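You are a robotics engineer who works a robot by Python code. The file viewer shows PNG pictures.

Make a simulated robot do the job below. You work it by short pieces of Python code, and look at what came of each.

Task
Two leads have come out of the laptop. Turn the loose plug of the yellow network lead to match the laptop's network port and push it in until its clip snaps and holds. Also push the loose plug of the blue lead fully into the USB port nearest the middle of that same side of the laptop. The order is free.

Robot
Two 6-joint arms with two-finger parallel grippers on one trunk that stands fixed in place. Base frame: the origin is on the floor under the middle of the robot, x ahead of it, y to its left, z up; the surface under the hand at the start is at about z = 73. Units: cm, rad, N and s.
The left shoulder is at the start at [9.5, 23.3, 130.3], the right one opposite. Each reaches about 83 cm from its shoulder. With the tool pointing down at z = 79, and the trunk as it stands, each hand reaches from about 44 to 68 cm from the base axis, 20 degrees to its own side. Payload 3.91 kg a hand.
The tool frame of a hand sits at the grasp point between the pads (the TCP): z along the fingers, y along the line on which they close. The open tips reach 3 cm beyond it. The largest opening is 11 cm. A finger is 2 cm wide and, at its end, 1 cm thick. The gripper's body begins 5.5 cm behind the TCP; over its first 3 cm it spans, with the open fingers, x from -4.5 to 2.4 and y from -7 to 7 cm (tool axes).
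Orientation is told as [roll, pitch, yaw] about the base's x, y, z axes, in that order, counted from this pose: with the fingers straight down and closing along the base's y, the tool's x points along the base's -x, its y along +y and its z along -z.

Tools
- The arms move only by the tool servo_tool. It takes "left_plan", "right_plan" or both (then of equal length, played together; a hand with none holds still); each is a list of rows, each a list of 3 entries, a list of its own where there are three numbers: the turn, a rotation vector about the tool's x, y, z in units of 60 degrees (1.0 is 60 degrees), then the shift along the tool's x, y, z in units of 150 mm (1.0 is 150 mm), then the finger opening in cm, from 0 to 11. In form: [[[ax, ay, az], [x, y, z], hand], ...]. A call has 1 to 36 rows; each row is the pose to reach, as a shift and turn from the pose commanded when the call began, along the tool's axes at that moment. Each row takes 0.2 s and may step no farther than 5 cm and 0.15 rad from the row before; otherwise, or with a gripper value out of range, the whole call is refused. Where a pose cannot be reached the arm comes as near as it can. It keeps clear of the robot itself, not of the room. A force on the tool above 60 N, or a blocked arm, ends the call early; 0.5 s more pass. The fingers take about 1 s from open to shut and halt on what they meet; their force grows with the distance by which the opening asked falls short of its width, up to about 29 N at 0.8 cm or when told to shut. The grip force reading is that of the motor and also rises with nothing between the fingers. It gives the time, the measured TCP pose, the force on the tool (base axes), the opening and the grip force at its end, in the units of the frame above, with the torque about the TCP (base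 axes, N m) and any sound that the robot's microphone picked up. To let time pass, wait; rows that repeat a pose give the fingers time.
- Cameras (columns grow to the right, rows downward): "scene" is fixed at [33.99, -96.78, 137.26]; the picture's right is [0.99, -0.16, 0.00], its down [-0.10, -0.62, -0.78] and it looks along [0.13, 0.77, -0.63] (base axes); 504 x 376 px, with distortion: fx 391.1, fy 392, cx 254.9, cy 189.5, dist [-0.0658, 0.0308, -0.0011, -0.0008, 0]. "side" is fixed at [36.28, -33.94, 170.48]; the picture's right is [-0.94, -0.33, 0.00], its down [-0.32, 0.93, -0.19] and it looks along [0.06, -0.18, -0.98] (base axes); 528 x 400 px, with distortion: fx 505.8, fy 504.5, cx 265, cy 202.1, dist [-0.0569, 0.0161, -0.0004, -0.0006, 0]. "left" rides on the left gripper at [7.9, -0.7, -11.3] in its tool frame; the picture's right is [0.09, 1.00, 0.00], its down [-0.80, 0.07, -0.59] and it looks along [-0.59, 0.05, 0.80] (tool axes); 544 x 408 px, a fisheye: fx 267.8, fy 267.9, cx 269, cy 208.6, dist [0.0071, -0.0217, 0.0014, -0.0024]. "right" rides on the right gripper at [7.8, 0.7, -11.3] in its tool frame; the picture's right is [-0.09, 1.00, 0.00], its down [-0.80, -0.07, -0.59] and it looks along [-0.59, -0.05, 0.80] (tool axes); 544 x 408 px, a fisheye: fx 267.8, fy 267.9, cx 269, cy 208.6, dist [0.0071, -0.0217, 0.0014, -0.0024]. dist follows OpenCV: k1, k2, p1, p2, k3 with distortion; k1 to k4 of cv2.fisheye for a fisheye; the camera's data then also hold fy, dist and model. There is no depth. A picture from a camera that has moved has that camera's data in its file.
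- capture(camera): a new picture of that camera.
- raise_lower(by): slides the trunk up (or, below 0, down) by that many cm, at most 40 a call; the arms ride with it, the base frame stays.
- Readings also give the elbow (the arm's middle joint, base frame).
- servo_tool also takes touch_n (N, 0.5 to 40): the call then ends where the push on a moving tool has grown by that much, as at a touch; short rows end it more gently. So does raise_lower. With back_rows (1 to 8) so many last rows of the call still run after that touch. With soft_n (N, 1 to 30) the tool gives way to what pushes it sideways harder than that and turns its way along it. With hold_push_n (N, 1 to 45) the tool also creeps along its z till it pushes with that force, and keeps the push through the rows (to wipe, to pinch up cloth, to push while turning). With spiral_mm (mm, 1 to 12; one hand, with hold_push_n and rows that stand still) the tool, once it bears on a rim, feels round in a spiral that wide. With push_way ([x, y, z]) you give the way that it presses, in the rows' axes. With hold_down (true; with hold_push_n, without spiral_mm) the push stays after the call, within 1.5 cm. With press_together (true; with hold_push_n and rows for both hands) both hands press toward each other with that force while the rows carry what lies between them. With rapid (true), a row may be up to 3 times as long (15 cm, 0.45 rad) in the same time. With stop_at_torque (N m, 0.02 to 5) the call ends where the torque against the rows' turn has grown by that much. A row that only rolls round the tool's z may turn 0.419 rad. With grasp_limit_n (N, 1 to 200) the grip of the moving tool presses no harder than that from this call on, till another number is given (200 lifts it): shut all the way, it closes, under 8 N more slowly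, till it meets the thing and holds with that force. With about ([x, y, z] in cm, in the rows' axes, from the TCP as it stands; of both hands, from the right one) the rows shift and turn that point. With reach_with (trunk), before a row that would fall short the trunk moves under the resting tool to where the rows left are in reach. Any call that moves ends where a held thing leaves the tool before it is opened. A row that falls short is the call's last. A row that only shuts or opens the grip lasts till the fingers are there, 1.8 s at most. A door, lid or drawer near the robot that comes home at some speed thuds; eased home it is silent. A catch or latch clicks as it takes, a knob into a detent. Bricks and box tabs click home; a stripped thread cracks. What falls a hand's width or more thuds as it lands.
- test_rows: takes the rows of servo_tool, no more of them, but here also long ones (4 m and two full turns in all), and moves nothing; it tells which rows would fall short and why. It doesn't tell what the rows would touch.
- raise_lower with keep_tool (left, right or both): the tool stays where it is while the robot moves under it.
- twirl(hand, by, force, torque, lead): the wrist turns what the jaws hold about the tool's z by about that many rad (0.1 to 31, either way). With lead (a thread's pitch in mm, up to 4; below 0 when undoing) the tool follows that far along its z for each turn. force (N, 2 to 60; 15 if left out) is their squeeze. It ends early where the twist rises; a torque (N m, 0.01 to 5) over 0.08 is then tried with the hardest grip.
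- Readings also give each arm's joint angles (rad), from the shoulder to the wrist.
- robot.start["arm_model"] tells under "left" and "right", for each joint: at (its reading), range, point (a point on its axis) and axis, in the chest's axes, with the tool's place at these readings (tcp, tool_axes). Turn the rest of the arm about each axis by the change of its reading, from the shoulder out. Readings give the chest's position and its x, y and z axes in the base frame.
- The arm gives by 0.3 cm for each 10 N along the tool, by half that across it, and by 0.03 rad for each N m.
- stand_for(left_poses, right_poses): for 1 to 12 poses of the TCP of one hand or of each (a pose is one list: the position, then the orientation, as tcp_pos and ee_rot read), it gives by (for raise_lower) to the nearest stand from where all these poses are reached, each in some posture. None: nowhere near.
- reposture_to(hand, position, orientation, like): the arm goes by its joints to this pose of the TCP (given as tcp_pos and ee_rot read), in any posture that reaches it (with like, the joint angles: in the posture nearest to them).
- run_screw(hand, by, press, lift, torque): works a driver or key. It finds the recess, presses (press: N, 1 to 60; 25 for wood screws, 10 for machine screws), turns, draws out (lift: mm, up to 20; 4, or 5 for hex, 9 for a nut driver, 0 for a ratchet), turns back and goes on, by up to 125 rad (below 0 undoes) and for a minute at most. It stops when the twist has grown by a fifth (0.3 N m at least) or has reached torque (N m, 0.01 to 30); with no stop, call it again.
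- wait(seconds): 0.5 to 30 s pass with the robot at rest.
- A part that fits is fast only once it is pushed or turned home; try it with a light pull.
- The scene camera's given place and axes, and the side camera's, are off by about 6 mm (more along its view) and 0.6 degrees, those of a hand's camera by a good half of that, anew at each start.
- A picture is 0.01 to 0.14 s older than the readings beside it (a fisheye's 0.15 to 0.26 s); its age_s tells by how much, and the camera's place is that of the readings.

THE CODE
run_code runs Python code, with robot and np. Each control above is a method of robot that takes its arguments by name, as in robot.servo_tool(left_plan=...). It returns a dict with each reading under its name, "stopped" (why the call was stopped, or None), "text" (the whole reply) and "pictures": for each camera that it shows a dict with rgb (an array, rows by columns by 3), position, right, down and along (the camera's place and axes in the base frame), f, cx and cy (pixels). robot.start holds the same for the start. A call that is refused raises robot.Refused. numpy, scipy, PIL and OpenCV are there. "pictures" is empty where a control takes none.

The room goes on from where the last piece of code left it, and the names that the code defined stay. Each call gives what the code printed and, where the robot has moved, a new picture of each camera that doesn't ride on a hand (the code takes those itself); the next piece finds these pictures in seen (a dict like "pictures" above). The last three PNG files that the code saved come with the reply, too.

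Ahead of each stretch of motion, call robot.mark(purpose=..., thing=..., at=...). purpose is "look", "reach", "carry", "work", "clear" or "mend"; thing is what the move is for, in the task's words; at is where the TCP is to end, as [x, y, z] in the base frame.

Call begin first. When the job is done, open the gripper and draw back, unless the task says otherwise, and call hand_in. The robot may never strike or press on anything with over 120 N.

Request:
begin()

```text
The code runs in /workdir/runs/start0.
t: 0.0
left_tcp_pos: [59.92, -4.13, 103.69]
left_ee_rot: [-0.001, 0.003, 0.001]
left_force: [-0.4, -0.1, 0.6]
left_moment: [0.0, -0.03, 0.01]
left_gripper_width: 11.0
left_grip_force: 0.0
left_joint angles: [1.009, -0.335, 0.0, 1.059, -0.087, -2.021, 0.452]
left_elbow: [35.54, 7.97, 112.28]
right_tcp_pos: [31.15, -44.13, 101.54]
right_ee_rot: [0.001, 0.002, 0.001]
right_force: [-0.1, 0.5, -0.3]
right_moment: [0.03, -0.01, -0.01]
right_gripper_width: 10.98
right_grip_force: 0.1
right_joint angles: [-0.284, 1.47, 0.0, 2.232, 1.328, -1.408, 0.597]
right_elbow: [6.25, -58.23, 126.01]
trunk travel left (down, up): [-79.0, 15.0]
chest position: [0.48, -0.35, 129.44]
chest axes: [[1.0, 0.0, -0.0035], [0.0, 1.0, 0.0027], [0.0035, -0.0027, 1.0]]
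at 0 s; pictures: scene, side
```

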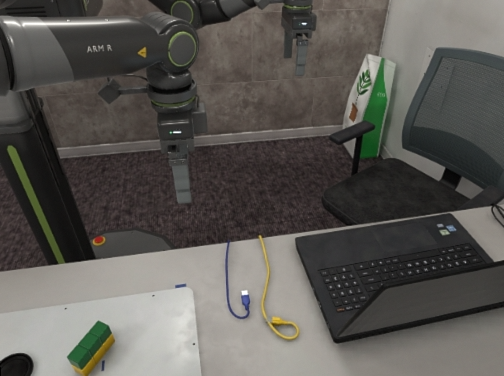

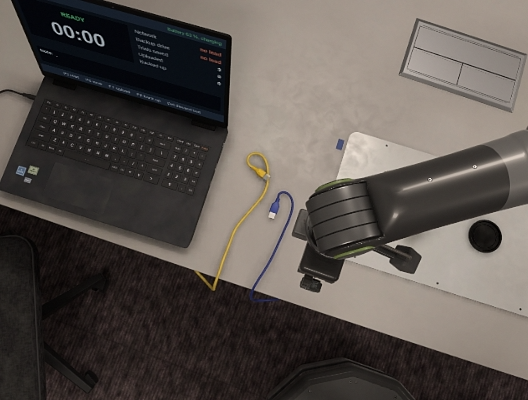

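```python
import numpy as np, cv2, json
from PIL import Image
print(robot.start.keys())
for k,v in robot.start.items():
    if k not in('pictures',): print(k, v)
for n,p in robot.start['pictures'].items():
    print(n,{k:(v if k!='rgb' else v.shape) for k,v in p.items()})
def crop(p,box,s,name):
    im=p['rgb'] if isinstance(p,dict) else p
    x0,y0,x1,y1=box
    c=cv2.resize(im[y0:y1,x0:x1],None,fx=s,fy=s,interpolation=cv2.INTER_CUBIC)
    Image.fromarray(c).save(name)
P=robot.start['pictures']
crop(P['scene'],(200,210,400,360),5,'a.png')
crop(P['side'],(160,110,320,320),5,'b.png')
```

```text
dict_keys(['stopped', 'text', 't', 'left_tcp_pos', 'left_ee_rot', 'left_force', 'left_moment', 'left_gripper_width', 'left_grip_force', 'left_joint angles', 'left_elbow', 'right_tcp_pos', 'right_ee_rot', 'right_force', 'right_moment', 'right_gripper_width', 'right_grip_force', 'right_joint angles', 'right_elbow', 'trunk travel left (down, up)', 'chest position', 'chest axes', 'pictures', 'arm_model'])
stopped None
text t: 0.0
left_tcp_pos: [59.92, -4.13, 103.69]
left_ee_rot: [-0.001, 0.003, 0.001]
left_force: [-0.4, -0.1, 0.6]
left_moment: [0.0, -0.03, 0.01]
left_gripper_width: 11.0
left_grip_force: 0.0
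left_joint angles: [1.009, -0.335, 0.0, 1.059, -0.087, -2.021, 0.452]
left_elbow: [35.54, 7.97, 112.28]
right_tcp_pos: [31.15, -44.13, 101.54]
right_ee_rot: [0.001, 0.002, 0.001]
right_force: [-0.1, 0.5, -0.3]
right_moment: [0.03, -0.01, -0.01]
right_gripper_width: 10.98
right_grip_force: 0.1
right_joint angles: [-0.284, 1.47, 0.0, 2.232, 1.328, -1.408, 0.597]
right_elbow: [6.25, -58.23, 126.01]
trunk travel left (down, up): [-79.0, 15.0]
chest position: [0.48, -0.35, 129.44]
chest axes: [[1.0, 0.0, -0.0035], [0.0, 1.0, 0.0027], [0.0035, -0.0027, 1.0]]
t 0.0
left_tcp_pos [59.92, -4.13, 103.69]
left_ee_rot [-0.001, 0.003, 0.001]
left_force [-0.4, -0.1, 0.6]
left_moment [0.0, -0.03, 0.01]
left_gripper_width 11.0
left_grip_force 0.0
left_joint angles [1.009, -0.335, 0.0, 1.059, -0.087, -2.021, 0.452]
left_elbow [35.54, 7.97, 112.28]
right_tcp_pos [31.15, -44.13, 101.54]
right_ee_rot [0.001, 0.002, 0.001]
right_force [-0.1, 0.5, -0.3]
right_moment [0.03, -0.01, -0.01]
right_gripper_width 10.98
right_grip_force 0.1
right_joint angles [-0.284, 1.47, 0.0, 2.232, 1.328, -1.408, 0.597]
right_elbow [6.25, -58.23, 126.01]
trunk travel left (down, up) [-79.0, 15.0]
chest position [0.48, -0.35, 129.44]
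chest axes [[1.0, 0.0, -0.0035], [0.0, 1.0, 0.0027], [0.0035, -0.0027, 1.0]]
arm_model {'left': {'at': [1.00793, -0.3351, 0.0, 1.05994, -0.08692, -2.02074, 0.45169], 'range': [[-1.15192, 2.96706], [-0.40143, 2.56563], [0.0, 0.0], [0.03491, 2.51327], [-2.86234, 2.86234], [-2.00713, 2.00713], [-3.00197, 3.00197]], 'point': [[7.55, 16.85, 0.0], [9.01, 23.66, 0.77], [16.44, 19.18, -5.15], [34.82, 8.31, -17.33], [43.04, 4.16, -15.02], [58.99, -3.51, -6.32], [59.02, -3.54, -11.82]], 'axis': [[0.0008, -0.9696, -0.2447], [0.5308, -0.207, 0.8218], [0.0, 0.0, 0.0], [-0.4674, -0.8804, 0.0801], [-0.8087, 0.3891, -0.4412], [-0.4346, -0.9006, 0.0022], [-0.0053, 0.005, 1.0]], 'slides': [False, False, False, False, False, False, False], 'tcp': [59.09, -3.61, -25.32], 'tool_axes': [[-1.0, -0.0021, -0.0053], [-0.0021, 1.0, -0.005], [0.0053, -0.005, -1.0]]}, 'right': {'at': [-0.28414, 1.46992, 0.0, 2.23228, 1.32732, -1.40848, 0.59655], 'range': [[-1.15192, 2.96706], [-0.40143, 2.56563], [0.0, 0.0], [0.03491, 2.51327], [-2.86234, 2.86234], [-2.00713, 2.00713], [-3.00197, 3.00197]], 'point': [[7.55, -16.15, 0.09], [7.07, -23.13, 0.17], [6.06, -33.54, -0.72], [5.63, -57.98, -3.33], [14.24, -54.49, -5.28], [30.35, -43.57, -8.42], [30.38, -43.59, -13.92]], 'axis': [[-0.0009, -0.9682, 0.2501], [-0.9608, 0.0701, 0.2681], [0.0, 0.0, 0.0], [0.26, -0.1073, 0.9596], [0.8172, 0.5539, -0.1594], [0.5619, -0.8272, 0.0064], [0.0055, -0.0041, -1.0]], 'slides': [False, False, False, False, False, False, False], 'tcp': [30.46, -43.64, -27.42], 'tool_axes': [[-1.0, -0.0002, -0.0055], [-0.0002, 1.0, -0.0041], [0.0055, -0.0041, -1.0]]}}
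scene {'position': array([ 33.99, -96.78, 137.26]), 'right': array([ 0.9867, -0.1628,  0.    ]), 'down': array([-0.1018, -0.6168, -0.7805]), 'along': array([ 0.1271,  0.7701, -0.6251]), 'f': 391.1, 'cx': 254.9, 'cy': 189.5, 'fy': 392.0, 'dist': array([-0.0658,  0.0308, -0.0011, -0.0008,  0.    ]), 'model': 'radial', 'age_s': 0.089, 'rgb': (376, 504, 3)}
right {'position': array([ 23.41, -43.61, 112.97]), 'right': array([ 8.93e-02,  9.96e-01, -3.00e-04]), 'down': array([ 0.8015, -0.0717,  0.5935]), 'along': array([ 0.5911, -0.0533, -0.8048]), 'f': 267.8, 'cx': 269.0, 'cy': 208.6, 'fy': 267.9, 'dist': array([ 0.0071, -0.0217,  0.0014, -0.0024]), 'model': 'fisheye', 'age_s': 0.184, 'rgb': (408, 544, 3)}
left {'position': array([ 51.98,  -4.86, 115.19]), 'right': array([-9.090e-02,  9.958e-01, -8.000e-04]), 'down': array([0.8017, 0.0737, 0.5933]), 'along': array([ 0.5908,  0.0533, -0.805 ]), 'f': 267.8, 'cx': 269.0, 'cy': 208.6, 'fy': 267.9, 'dist': array([ 0.0071, -0.0217,  0.0014, -0.0024]), 'model': 'fisheye', 'age_s': 0.184, 'rgb': (408, 544, 3)}
side {'position': array([ 36.28, -33.94, 170.48]), 'right': array([-0.9439, -0.3302,  0.    ]), 'down': array([-0.3242,  0.9267, -0.1902]), 'along': array([ 0.0628, -0.1795, -0.9817]), 'f': 505.8, 'cx': 265.0, 'cy': 202.1, 'fy': 504.5, 'dist': array([-0.0569,  0.0161, -0.0004, -0.0006,  0.    ]), 'model': 'radial', 'age_s': 0.111, 'rgb': (400, 528, 3)}
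at 0 s; pictures: a.png, b.png
```

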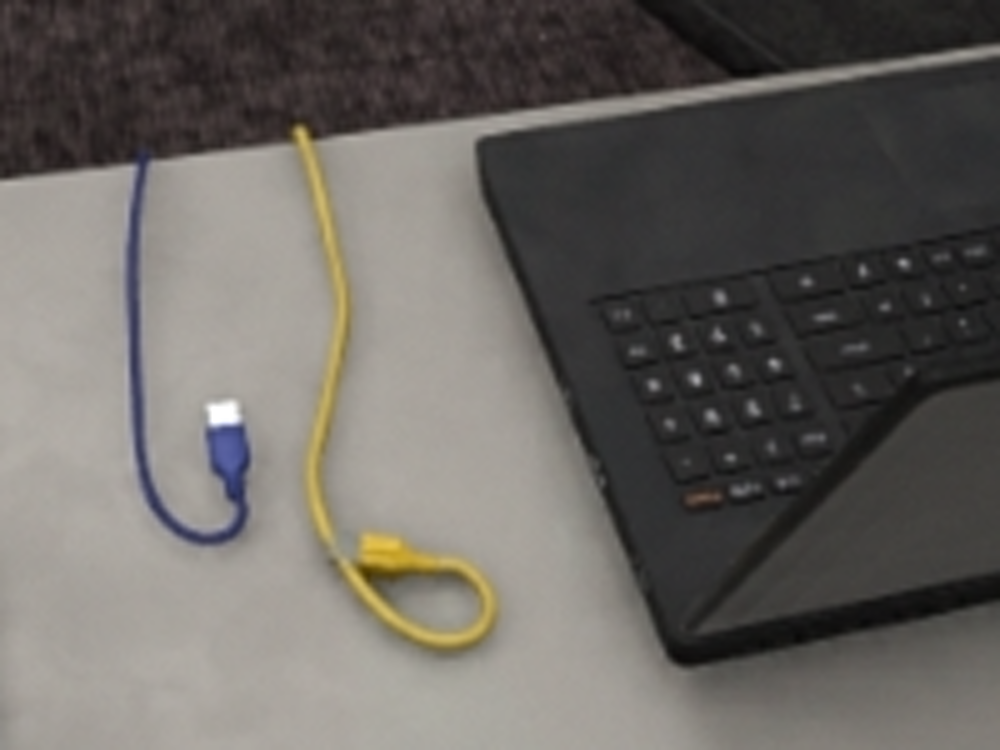

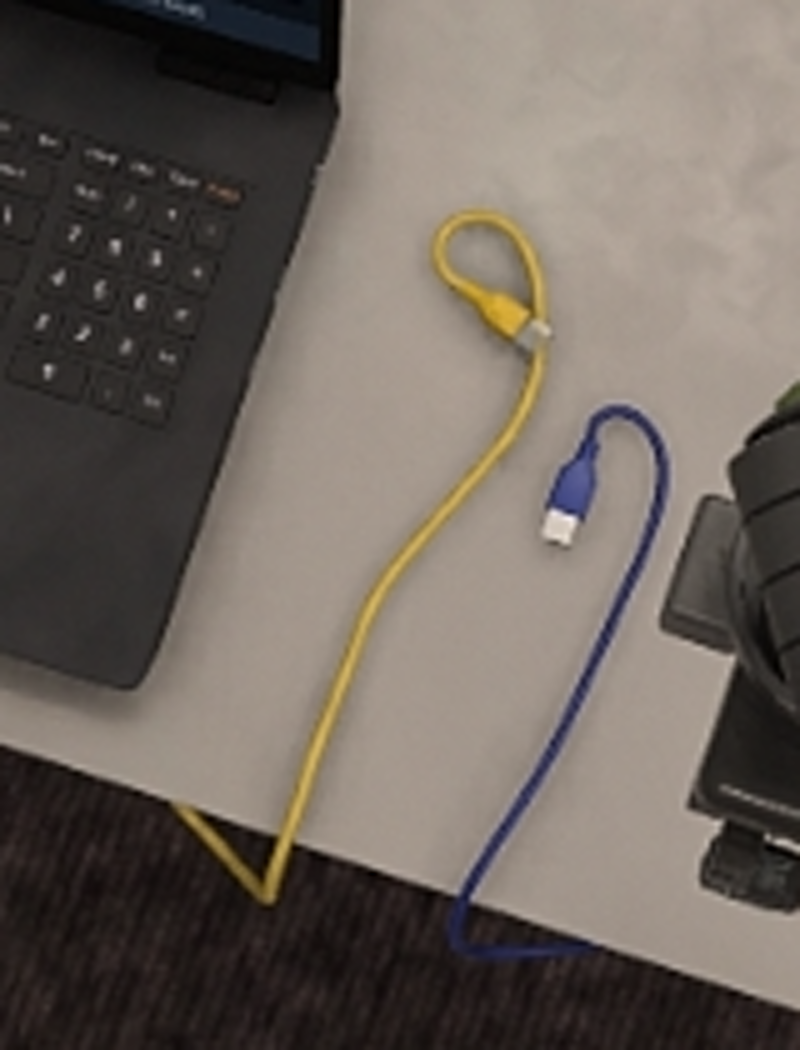

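```python
def ray(p,uv):
    uv=np.array(uv,float).reshape(-1,1,2)
    K=np.array([[p['f'],0,p['cx']],[0,p.get('fy',p['f']),p['cy']],[0,0,1]])
    if p['model']=='fisheye': n=cv2.fisheye.undistortPoints(uv,K,np.array(p['dist'],float))
    else: n=cv2.undistortPoints(uv,K,np.array(p['dist'],float))
    n=n.reshape(-1,2)
    d=n[:,:1]*p['right']+n[:,1:]*p['down']+p['along']
    d/=np.linalg.norm(d,axis=1,keepdims=True)
    return d[0] if len(d)==1 else d
def proj(p,X):
    X=np.array(X,float).reshape(-1,3)-p['position']
    c=np.stack([X@p['right'],X@p['down'],X@p['along']],1)
    K=np.array([[p['f'],0,p['cx']],[0,p.get('fy',p['f']),p['cy']],[0,0,1]])
    if p['model']=='fisheye': u,_=cv2.fisheye.projectPoints(c.reshape(-1,1,3),np.zeros(3),np.zeros(3),K,np.array(p['dist'],float))
    else: u,_=cv2.projectPoints(c,np.zeros(3),np.zeros(3),K,np.array(p['dist'],float))
    u=u.reshape(-1,2)
    return u[0] if len(u)==1 else u
def onz(p,uv,z):
    d=ray(p,uv); return p['position']+d*(z-p['position'][2])/d[2]
def tri(obs):
    A=np.zeros((3,3));b=np.zeros(3)
    for p,uv in obs:
        d=ray(p,uv);M=np.eye(3)-np.outer(d,d);A+=M;b+=M@p['position']
    X=np.linalg.solve(A,b)
    return X,[np.round(proj(p,X)-uv,1) for p,uv in obs]
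np.set_printoptions(precision=3,suppress=True)
def cp(box,s,xy): return (box[0]+(xy[0]+.5)/s-.5, box[1]+(xy[1]+.5)/s-.5)
A=(200,210);B=(160,110)
for n,a,b in [('usb tip',(222,402),(557,545)),('usb neck',(236,497),(592,447)),('rj boot front',(362,550),(523,327)),('rj neck',(440,562),(465,285)),('lap front corner',(480,143),(138,688))]:
    print(n,tri([(P['scene'],cp(A,5,a)),(P['side'],cp(B,5,b))]))
crop(P['right'],(0,0,544,408),2,'a.png')
crop(P['left'],(0,0,544,408),2,'b.png')
crop(P['side'],(0,0,264,260),4,'c.png')
```

```text
usb tip (array([ 39.999, -49.006,  73.144]), [array([ 1.6, -0.2]), array([1.5, 0.6])])
usb neck (array([ 39.965, -53.219,  72.768]), [array([ 1.8, -0.2]), array([1.7, 0.7])])
rj boot front (array([ 44.129, -56.746,  73.492]), [array([ 1.7, -0.2]), array([1.4, 0.7])])
rj neck (array([ 46.89 , -57.636,  73.352]), [array([ 1.6, -0.2]), array([1.4, 0.7])])
lap front corner (array([ 53.121, -38.271,  74.789]), [array([ 1.5, -0.2]), array([1.5, 0.8])])
at 0 s; pictures: a.png, b.png, c.png
```

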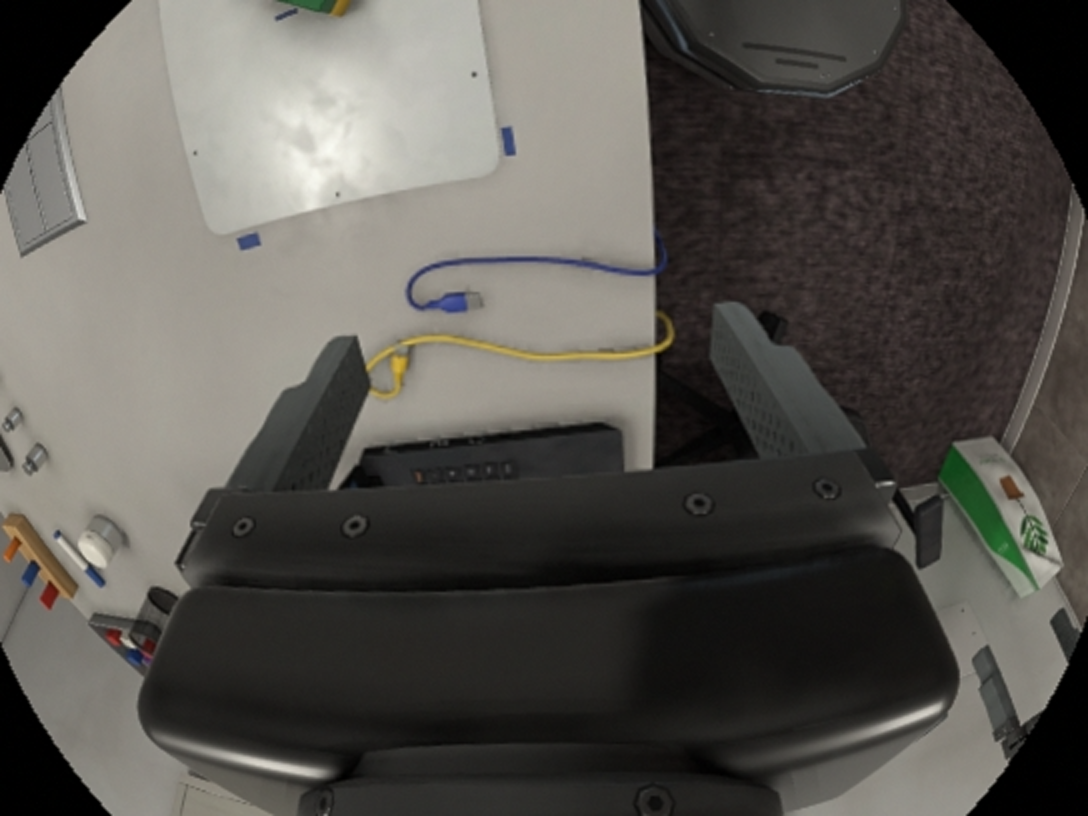

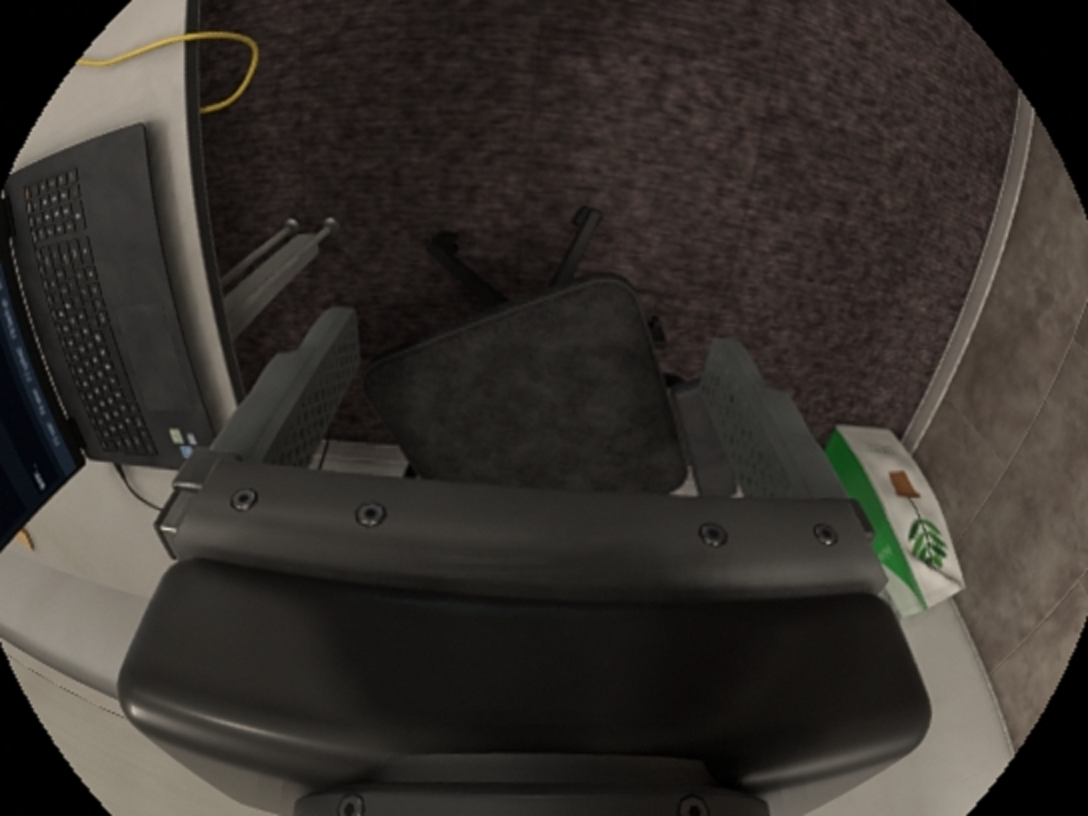

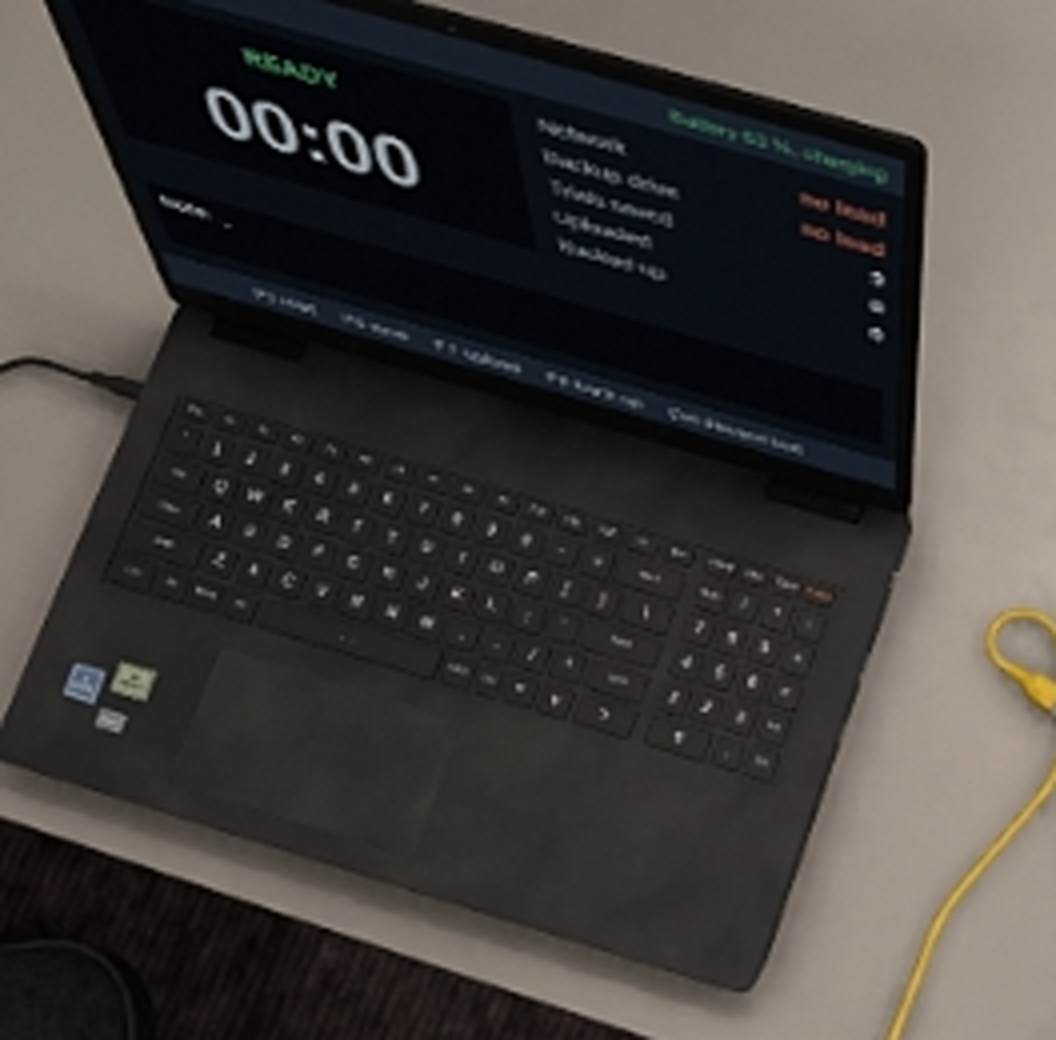

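```python
def cap(cam,n=6):
    ims=[]
    for i in range(n):
        r=robot.capture(camera=cam); p=r['pictures'][cam]; ims.append(p['rgb'].astype(np.float32))
    p=dict(p); p['raw']=p['rgb']; p['f32']=np.mean(ims,0); p['rgb']=np.clip(p['f32']+.5,0,255).astype(np.uint8); p['sd']=np.std(ims,0).mean()
    p['r']={k:v for k,v in r.items() if k!='pictures'}
    return p
def cropg(p,box,s,name,gamma=1.0,gain=1.0):
    im=p.get('f32',p['rgb'].astype(np.float32))
    x0,y0,x1,y1=box
    c=cv2.resize(im[y0:y1,x0:x1],None,fx=s,fy=s,interpolation=cv2.INTER_LANCZOS4)
    c=np.clip(c*gain/255,0,1)**gamma*255
    Image.fromarray(c.astype(np.uint8)).save(name)
R0=cap('right');S0=cap('scene');D0=cap('side')
print(R0['sd'],S0['sd'],D0['sd'],R0['r'])
cropg(R0,(170,125,330,250),7,'a.png',0.6)
cropg(S0,(230,280,350,350),9,'b.png',0.6)
cropg(D0,(215,135,300,230),10,'c.png',0.9)
```

```text
5.4228487 0.69641554 0.6626823 {'stopped': None, 'text': 'taken', 'taken': ''}
at 0 s; pictures: a.png, b.png, c.png
```

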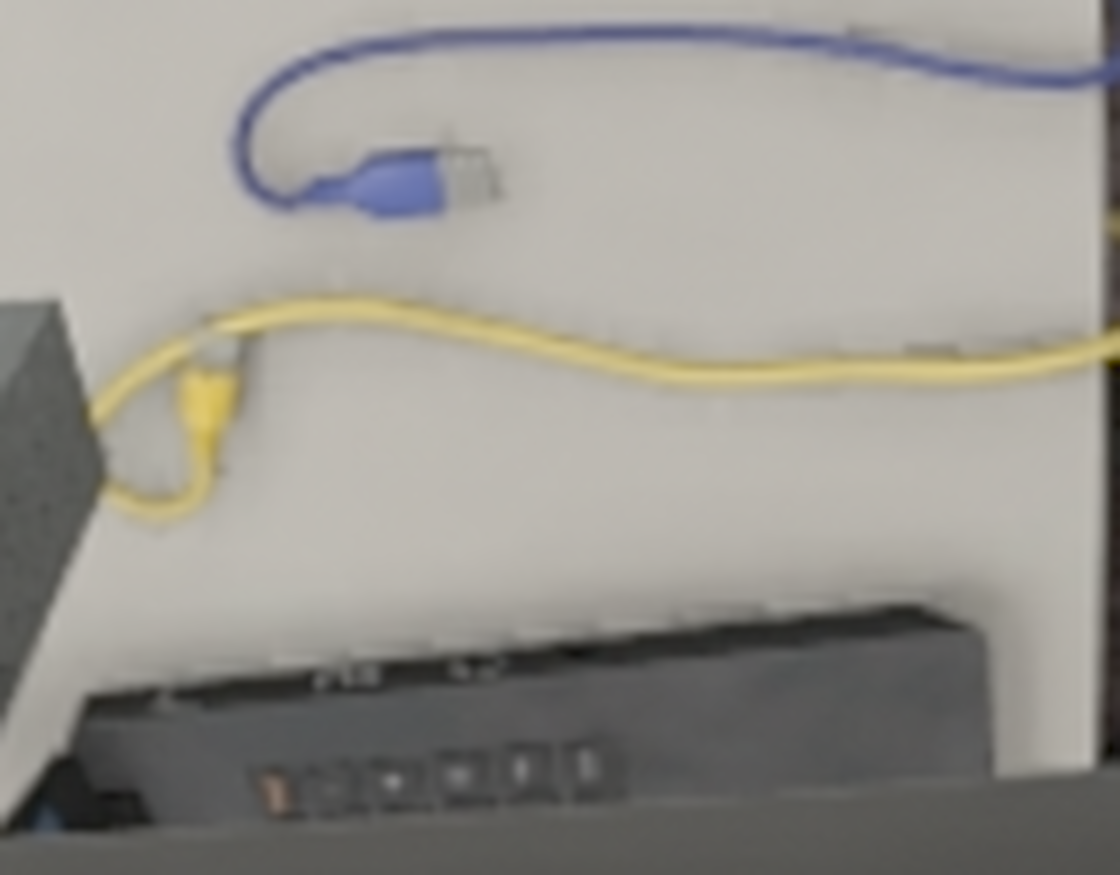

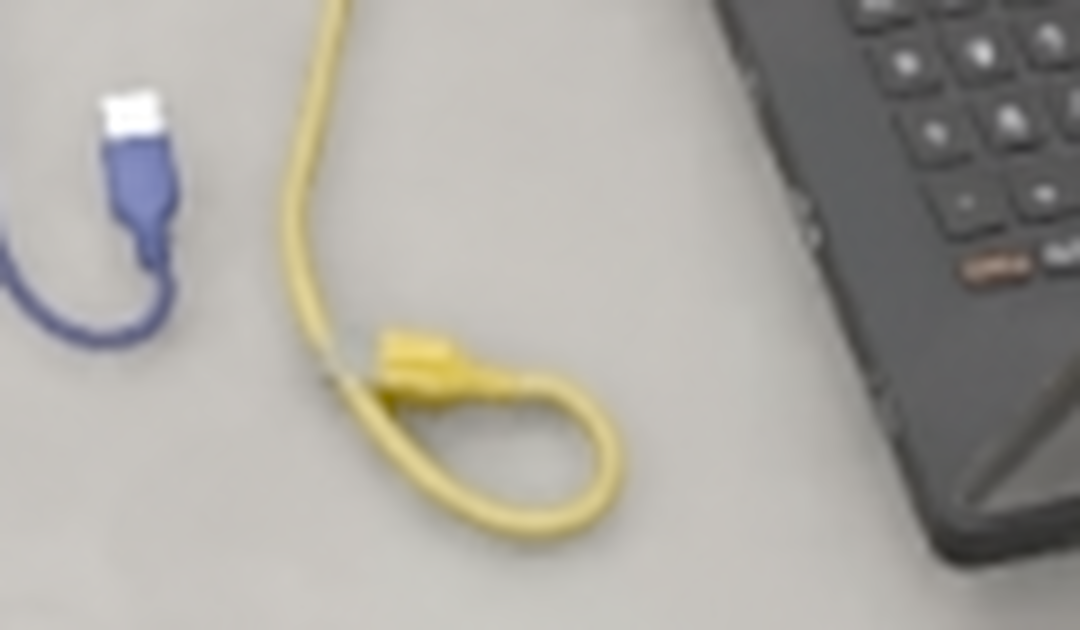

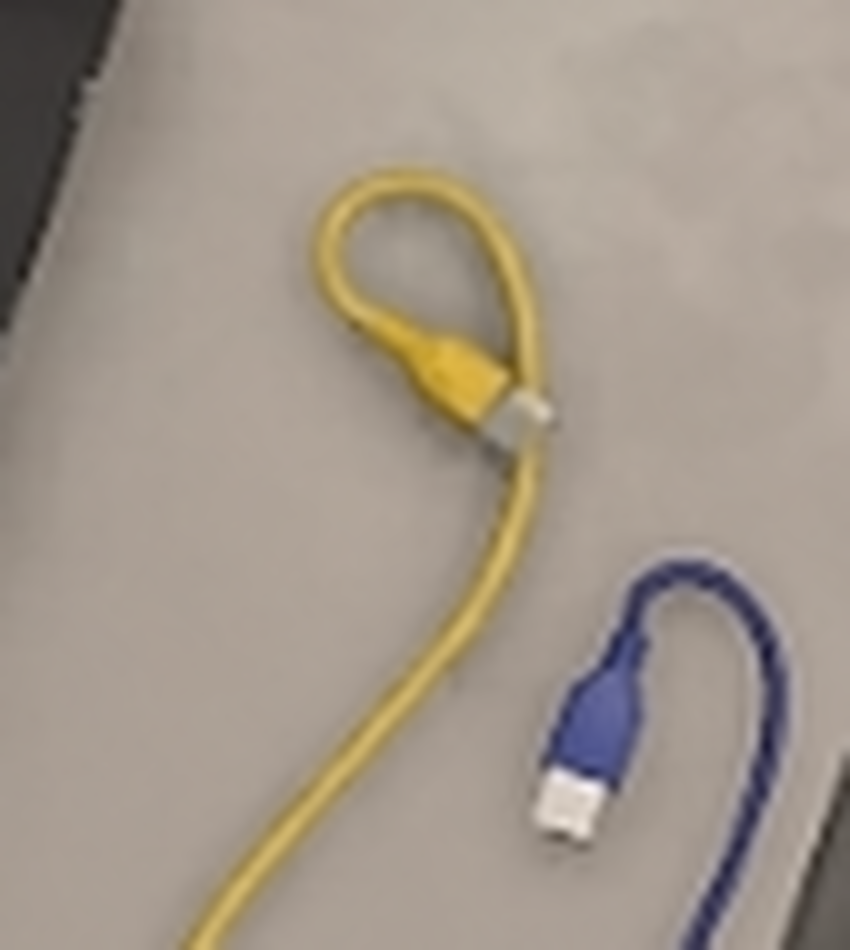

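```python
cropg(S0,(80,40,240,220),6,'a.png',0.7)
cropg(S0,(280,200,504,360),5,'b.png',0.6)
cropg(D0,(280,160,440,300),6,'c.png',0.7)
print(proj(S0,R0['position']),proj(D0,R0['position']), proj(S0,robot.start['right_tcp_pos']))
print(tri([(S0,(384,285)),(D0,(231.5,35))]))
print(tri([(S0,(336,339)),(D0,(227,130))]))
for uv in [(480,143),(970,625),(985,640)]: pass
for xy in [(165,700),(345,680),(475,670),(585,652),(85,700),(930,605),(975,630),(80,725)]:
    print(xy,onz(R0,cp((170,125),7,xy),74.2))
```

```text
[119.828  98.996] [399.514 255.877] [183.874 162.537]
(array([ 54.402, -70.282,  98.822]), [array([ 0.9, -0.2]), array([0.6, 0.4])])
(array([ 54.285, -62.898,  74.129]), [array([ 1.1, -0.2]), array([0.8, 0.5])])
(165, 700) [ 54.404 -61.162  74.2  ]
(345, 680) [ 54.108 -55.894  74.2  ]
(475, 670) [ 54.061 -52.296  74.2  ]
(585, 652) [ 53.708 -49.283  74.2  ]
(85, 700) [ 54.229 -63.531  74.2  ]
(930, 605) [ 52.968 -40.166  74.2  ]
(975, 630) [ 53.901 -38.984  74.2  ]
(80, 725) [ 55.119 -63.961  74.2  ]
at 0 s; pictures: a.png, b.png, c.png
```

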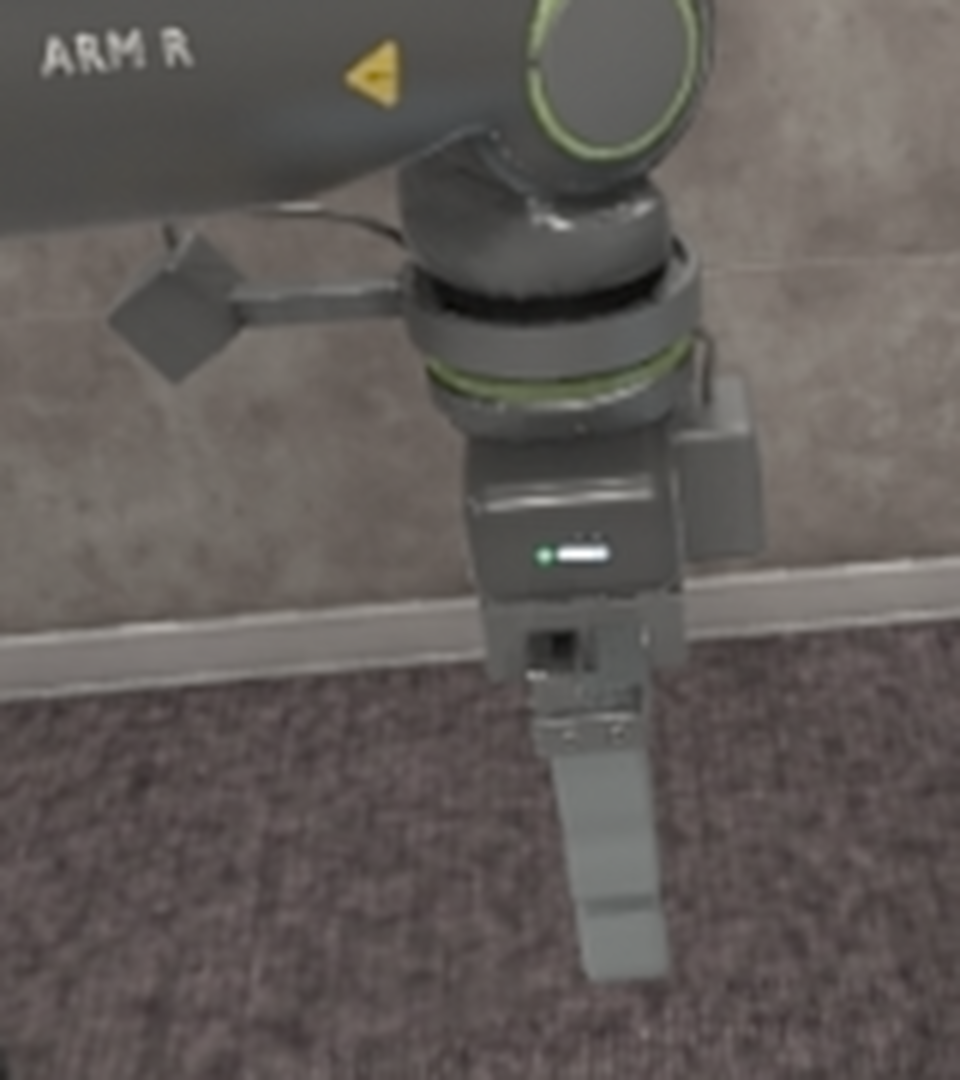

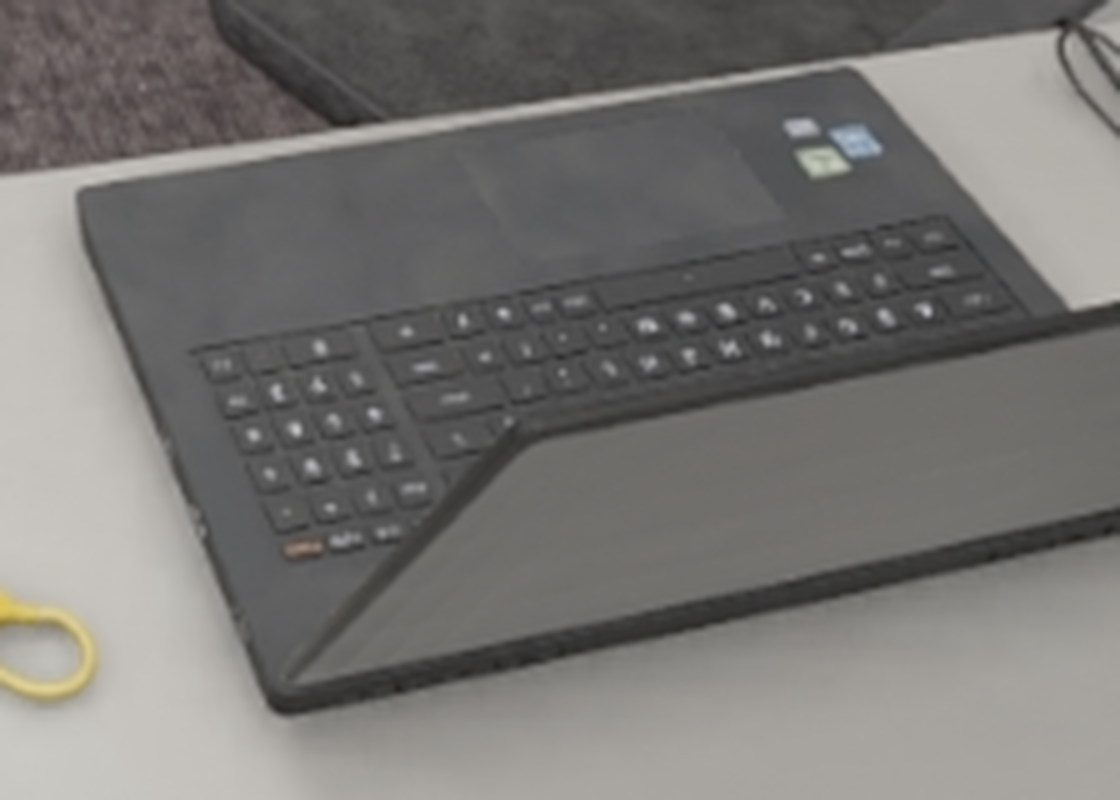

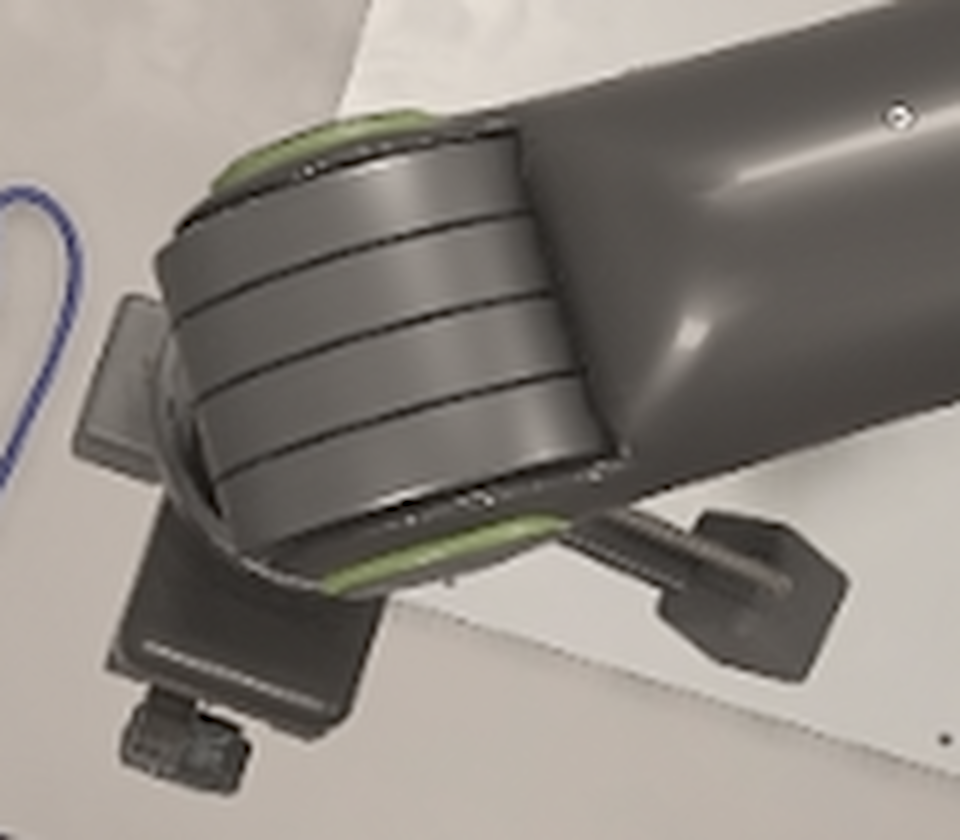

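```python
from scipy.spatial.transform import Rotation as Rot, Slerp
RD=np.diag([-1.,1,-1])
def Rm(roll,pitch,yaw): return Rot.from_euler('xyz',[roll,pitch,yaw]).as_matrix()@RD
def Rd(roll,pitch,yaw): return Rm(*np.radians([roll,pitch,yaw]))
def eul(R): return Rot.from_matrix(R@RD.T).as_euler('xyz')
def pose6(p,R): return [float(x) for x in list(p)+list(eul(R))]
poses=[pose6((49,-56,79),Rd(0,-30,0)),pose6((45.5,-57.2,76.2),Rd(0,-17,162)),pose6((52.3,-61,77),Rd(0,-17,2)),pose6((40,-52,76.2),Rd(0,-17,90)),pose6((52,-52,77),Rd(0,-17,2))]
print(robot.stand_for(right_poses=poses))
for p in poses: print(robot.stand_for(right_poses=[p])['text'])
AM=robot.start['arm_model']
def fk(q,hand='right'):
    m=AM[hand];T=np.eye(4);pts=[]
    for i in range(7):
        a=np.array(m['axis'][i]);pt=np.array(m['point'][i])
        pts.append(T[:3,:3]@pt+T[:3,3])
        if np.linalg.norm(a)<.5: continue
        Ri=Rot.from_rotvec(a/np.linalg.norm(a)*(q[i]-m['at'][i])).as_matrix()
        Ti=np.eye(4);Ti[:3,:3]=Ri;Ti[:3,3]=pt-Ri@pt;T=T@Ti
    return T[:3,:3]@np.array(m['tcp'])+T[:3,3],T[:3,:3]@np.array(m['tool_axes']).T,np.array(pts)
from scipy.optimize import least_squares
def ik(p,R,q0,chest,hand='right'):
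    def f(q):
        pp,RR,_=fk(q,hand); return np.r_[pp+chest-p,20*Rot.from_matrix(RR@R.T).as_rotvec(),q[2]]
    s=least_squares(f,q0);return s.x,np.linalg.norm(s.fun)
ch=np.array(robot.start['chest position'])
for dz in (0,-10,-15,-20):
    print(dz)
    for p in poses:
        q,e=ik(np.array(p[:3]),Rm(*p[3:]),np.array([0.5,0.9,0,1.2,1.0,-1.4,0.5-p[5]]),ch+[0,0,dz]);print('  ',q,round(e,2),fk(q)[2][3]+ch+[0,0,dz])
```

```text
{'stopped': None, 'text': 'by: -20.0', 'by': -20.0, 'pictures': {}}
by: -10.0
by: -20.0
by: -30.0
by: -20.0
by: -20.0
0
   [ 0.095  0.73   0.     1.111  0.951 -0.83  -0.382] 0.0 [ 13.239 -46.825 103.881]
   [ 0.699  0.65   0.     0.123  0.539 -1.298 -3.447] 0.86 [ 31.496 -42.44  110.798]
   [ 0.537  0.71   0.     0.361  0.94  -0.918 -0.786] 0.0 [ 26.75  -44.958 108.628]
   [ 0.146  0.726 -0.     0.984  1.043 -1.394 -1.996] 0.0 [ 14.882 -46.65  104.088]
   [ 0.291  0.617 -0.     0.956  0.723 -1.071 -0.353] 0.0 [ 19.916 -43.332 103.067]
-10
   [ 0.029  0.914  0.     1.423  0.984 -0.993 -0.131] 0.0 [ 10.967 -51.264  98.345]
   [ 0.483  0.767  0.     0.803  0.676 -1.761 -3.223] 0.0 [ 24.815 -46.703  98.941]
   [ 0.353  0.85   0.     0.938  0.932 -1.213 -0.442] 0.0 [ 20.55  -49.225  99.075]
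   [ 0.062  0.902 -0.     1.327  1.2   -1.539 -1.764] 0.0 [ 11.947 -50.972  98.116]
   [ 0.242  0.755  0.     1.298  0.788 -1.316 -0.167] 0.0 [ 17.813 -47.211  95.552]
-15
   [ 0.017  1.024 -0.     1.531  1.044 -1.047 -0.034] 0.0 [ 10.563 -53.443  96.496]
   [ 0.462  0.832 -0.     0.965  0.751 -1.892 -3.151] 0.0 [ 23.705 -48.4    95.12 ]
   [ 0.336  0.927  0.     1.077  0.976 -1.312 -0.354] 0.0 [ 19.546 -50.974  95.861]
   [ 0.046  1.006  0.     1.443  1.303 -1.579 -1.669] 0.0 [ 11.336 -53.089  96.034]
   [ 0.249  0.834 -0.     1.412  0.849 -1.413 -0.091] 0.0 [ 17.661 -49.13   92.545]
-20
   [ 0.015  1.146 -0.     1.613  1.126 -1.083  0.048] 0.0 [ 10.438 -55.416  95.25 ]
   [ 0.469  0.898 -0.     1.078  0.828 -2.002 -3.09 ] 0.0 [ 23.275 -49.901  91.84 ]
   [ 0.341  1.005  0.     1.176  1.03  -1.399 -0.285] 0.0 [ 19.082 -52.531  93.068]
   [ 0.04   1.12  -0.     1.532  1.419 -1.602 -1.588] 0.0 [ 11.053 -55.026  94.513]
   [ 0.272  0.917  0.     1.499  0.922 -1.498 -0.023] 0.0 [ 17.882 -50.936  89.937]
at 0 s; pictures: scene, side
```

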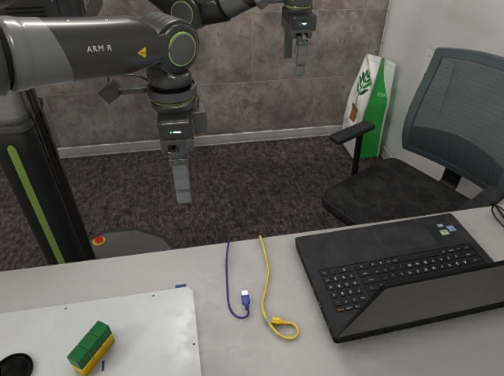

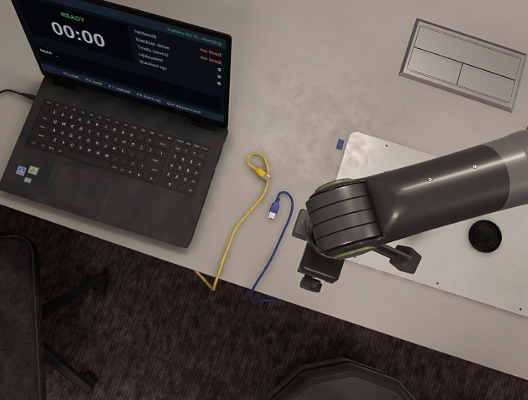

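```python
LOG=[]
def show(r,h='right'):
    LOG.append(r)
    print('t',r.get('t'),'stopped',r['stopped'])
    print(' pos',r[h+'_tcp_pos'],'rot',np.degrees(r[h+'_ee_rot']).round(2),'F',r[h+'_force'],'M',r[h+'_moment'],'w',r[h+'_gripper_width'],'g',r[h+'_grip_force'])
    print(' q',r[h+'_joint angles'],'chest',r.get('chest position'))
    ex=[l for l in r['text'].split('\n') if not l.startswith(('left_','right_','t:','trunk travel','chest'))]
    if ex: print(' ',ex)
for dz in (-10,-13,-16,-20):
  for pit in (-10,-17):
    out=[]
    for yaw in (150,156,164):
        q,e=ik(np.array((45.5,-57.2,76.2)),Rd(0,pit,yaw),np.array([0.5,0.9,0,1.2,1.0,-1.4,-3]),ch+[0,0,dz]);out.append(q[5:].round(2))
    print(dz,pit,out)
robot.mark(purpose='reach',thing='loose plug of the yellow network lead',at=[31.2,-44.1,86.5])
r=robot.raise_lower(by=-15);show(r)
R1=cap('right',3)
cropg(R1,(0,0,544,408),2,'a.png',0.8)
```

```text
-10 -10 [array([-1.68, -2.95]), array([-1.68, -3.05]), array([-1.69, -3.18])]
-10 -17 [array([-1.75, -3.04]), array([-1.75, -3.13]), array([-1.76, -3.25])]
-13 -10 [array([-1.74, -2.91]), array([-1.75, -3.01]), array([-1.76, -3.14])]
-13 -17 [array([-1.83, -2.99]), array([-1.84, -3.08]), array([-1.84, -3.21])]
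-16 -10 [array([-1.81, -2.87]), array([-1.81, -2.97]), array([-1.82, -3.1 ])]
-16 -17 [array([-1.9 , -2.94]), array([-1.91, -3.04]), array([-1.92, -3.17])]
-20 -10 [array([-1.88, -2.81]), array([-1.89, -2.92]), array([-1.9 , -3.05])]
-20 -17 [array([-1.98, -2.89]), array([-1.99, -2.99]), array([-2.  , -3.12])]
t 2.4 stopped None
 pos [31.07, -44.12, 86.67] rot [0.06 0.11 0.06] F [-0.8, -0.8, 0.3] M [-0.04, 0.0, 0.01] w 10.98 g 0.2
 q [-0.281, 1.466, 0.0, 2.231, 1.328, -1.414, 0.595] chest [0.33, -0.25, 114.46]
at 2 s; pictures: scene, side, a.png
```

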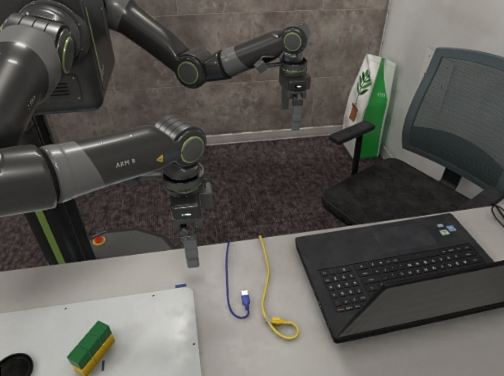

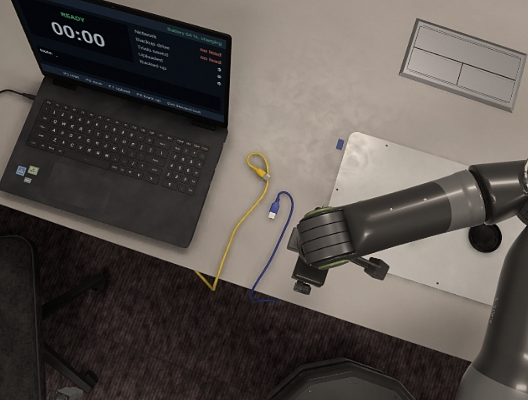

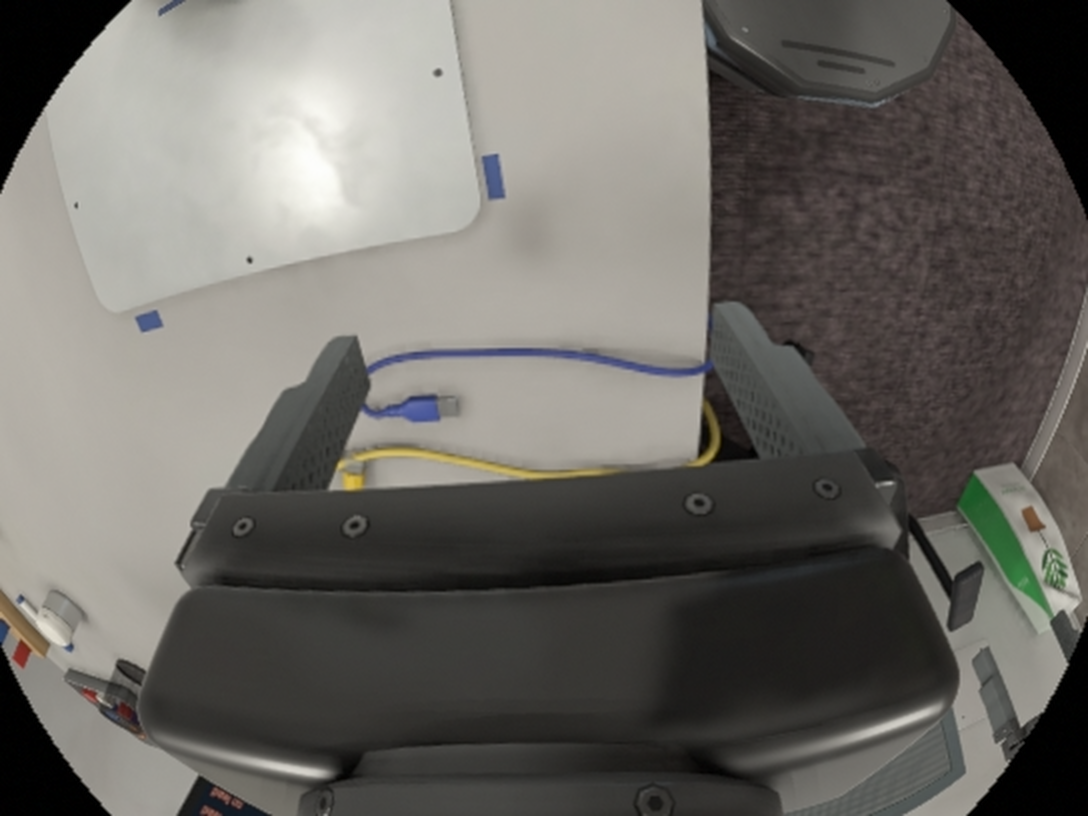

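```python
CMD={'right':(np.array(r['right_tcp_pos']),Rm(*r['right_ee_rot'])),'left':(np.array(r['left_tcp_pos']),Rm(*r['left_ee_rot']))}
GR={'right':11.0,'left':11.0}
def meas(r,h='right'): return np.array(r[h+'_tcp_pos']),Rm(*r[h+'_ee_rot'])
def torows(poses,h='right'):
    p0,R0_=CMD[h];rows=[]
    for p,R,g in poses:
        rv=Rot.from_matrix(R0_.T@R).as_rotvec()
        rows.append([[float(x) for x in rv/(np.pi/3)],[float(x) for x in R0_.T@(p-p0)/15.],float(g)])
    return rows
from scipy.interpolate import PchipInterpolator
def path(wps,h='right',v=3.0,w=0.11,n=None,ease=True):
    # wps: list of (pos,R,grip); smooth path through them
    p0,R0_=CMD[h];W=[(p0,R0_,GR[h])]+[(np.array(p,float),R,g) for p,R,g in wps]
    s=[0]
    for a,b in zip(W[:-1],W[1:]):
        s.append(s[-1]+max(np.linalg.norm(b[0]-a[0])/v,Rot.from_matrix(a[1].T@b[1]).magnitude()/w,1e-3))
    s=np.array(s)
    if n is None: n=int(np.ceil(s[-1]*(1.2 if ease else 1)))+ (1 if ease else 0)
    t=np.arange(1,n+1)/n
    if ease:
        a=min(0.5,max(1/6,0)); vmax=1/(1-a)
        t=np.where(t<a,vmax*t*t/(2*a),np.where(t>1-a,1-vmax*(1-t)**2/(2*a),vmax*(t-a/2)))
    u=np.clip(t*s[-1],0,s[-1])
    PP=PchipInterpolator(s,np.array([x[0] for x in W]))(u)
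    RR=Slerp(s,Rot.from_matrix(np.array([x[1] for x in W])))(u).as_matrix()
    G=np.interp(u,s,[x[2] for x in W])
    return list(zip(PP,RR,G))
def run(poses,h='right',**kw):
    r=robot.servo_tool(**{h+'_plan':torows(poses,h)},**kw)
    show(r,h);GR[h]=poses[-1][2]
    if r['stopped'] is None and not any(k in kw for k in('hold_push_n','soft_n')): CMD[h]=(poses[-1][0].copy(),poses[-1][1].copy())
    else: CMD[h]=meas(r,h)
    return r
def test(poses,h='right'):
    t=robot.test_rows(**{h+'_plan':torows(poses,h)});print(len(poses),t['text']);return t
pl=path([((50,-56.5,79.5),Rd(0,-30,0),11)])
test(pl)
robot.mark(purpose='look',thing="laptop's ports and the yellow plug's clip",at=[50,-56.5,79.5])
r=run(pl)
R2=cap('right',6)
cropg(R2,(0,0,544,408),2,'a.png',0.7)
cropg(R2,(170,130,370,210),6,'b.png',0.5)
u=proj(R2,(44,-56.7,73.6)).astype(int);print(u)
cropg(R2,(u[0]-50,max(0,u[1]-40),u[0]+50,u[1]+50),10,'c.png',1)
```

```text
11 every row is in reach
t 5.1 stopped None
 pos [49.86, -56.64, 79.64] rot [  0.17 -30.08   0.11] F [-0.2, -0.4, 0.5] M [0.0, 0.01, 0.03] w 10.98 g 0.1
 q [0.04, 1.042, 0.0, 1.522, 1.061, -1.056, -0.042] chest [0.46, -0.39, 114.5]
  ["right joints allow a turn about the tool's z of: [2.967, -2.967]"]
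[252  32]
at 5 s; pictures: scene, side, a.png, b.png, c.png
```

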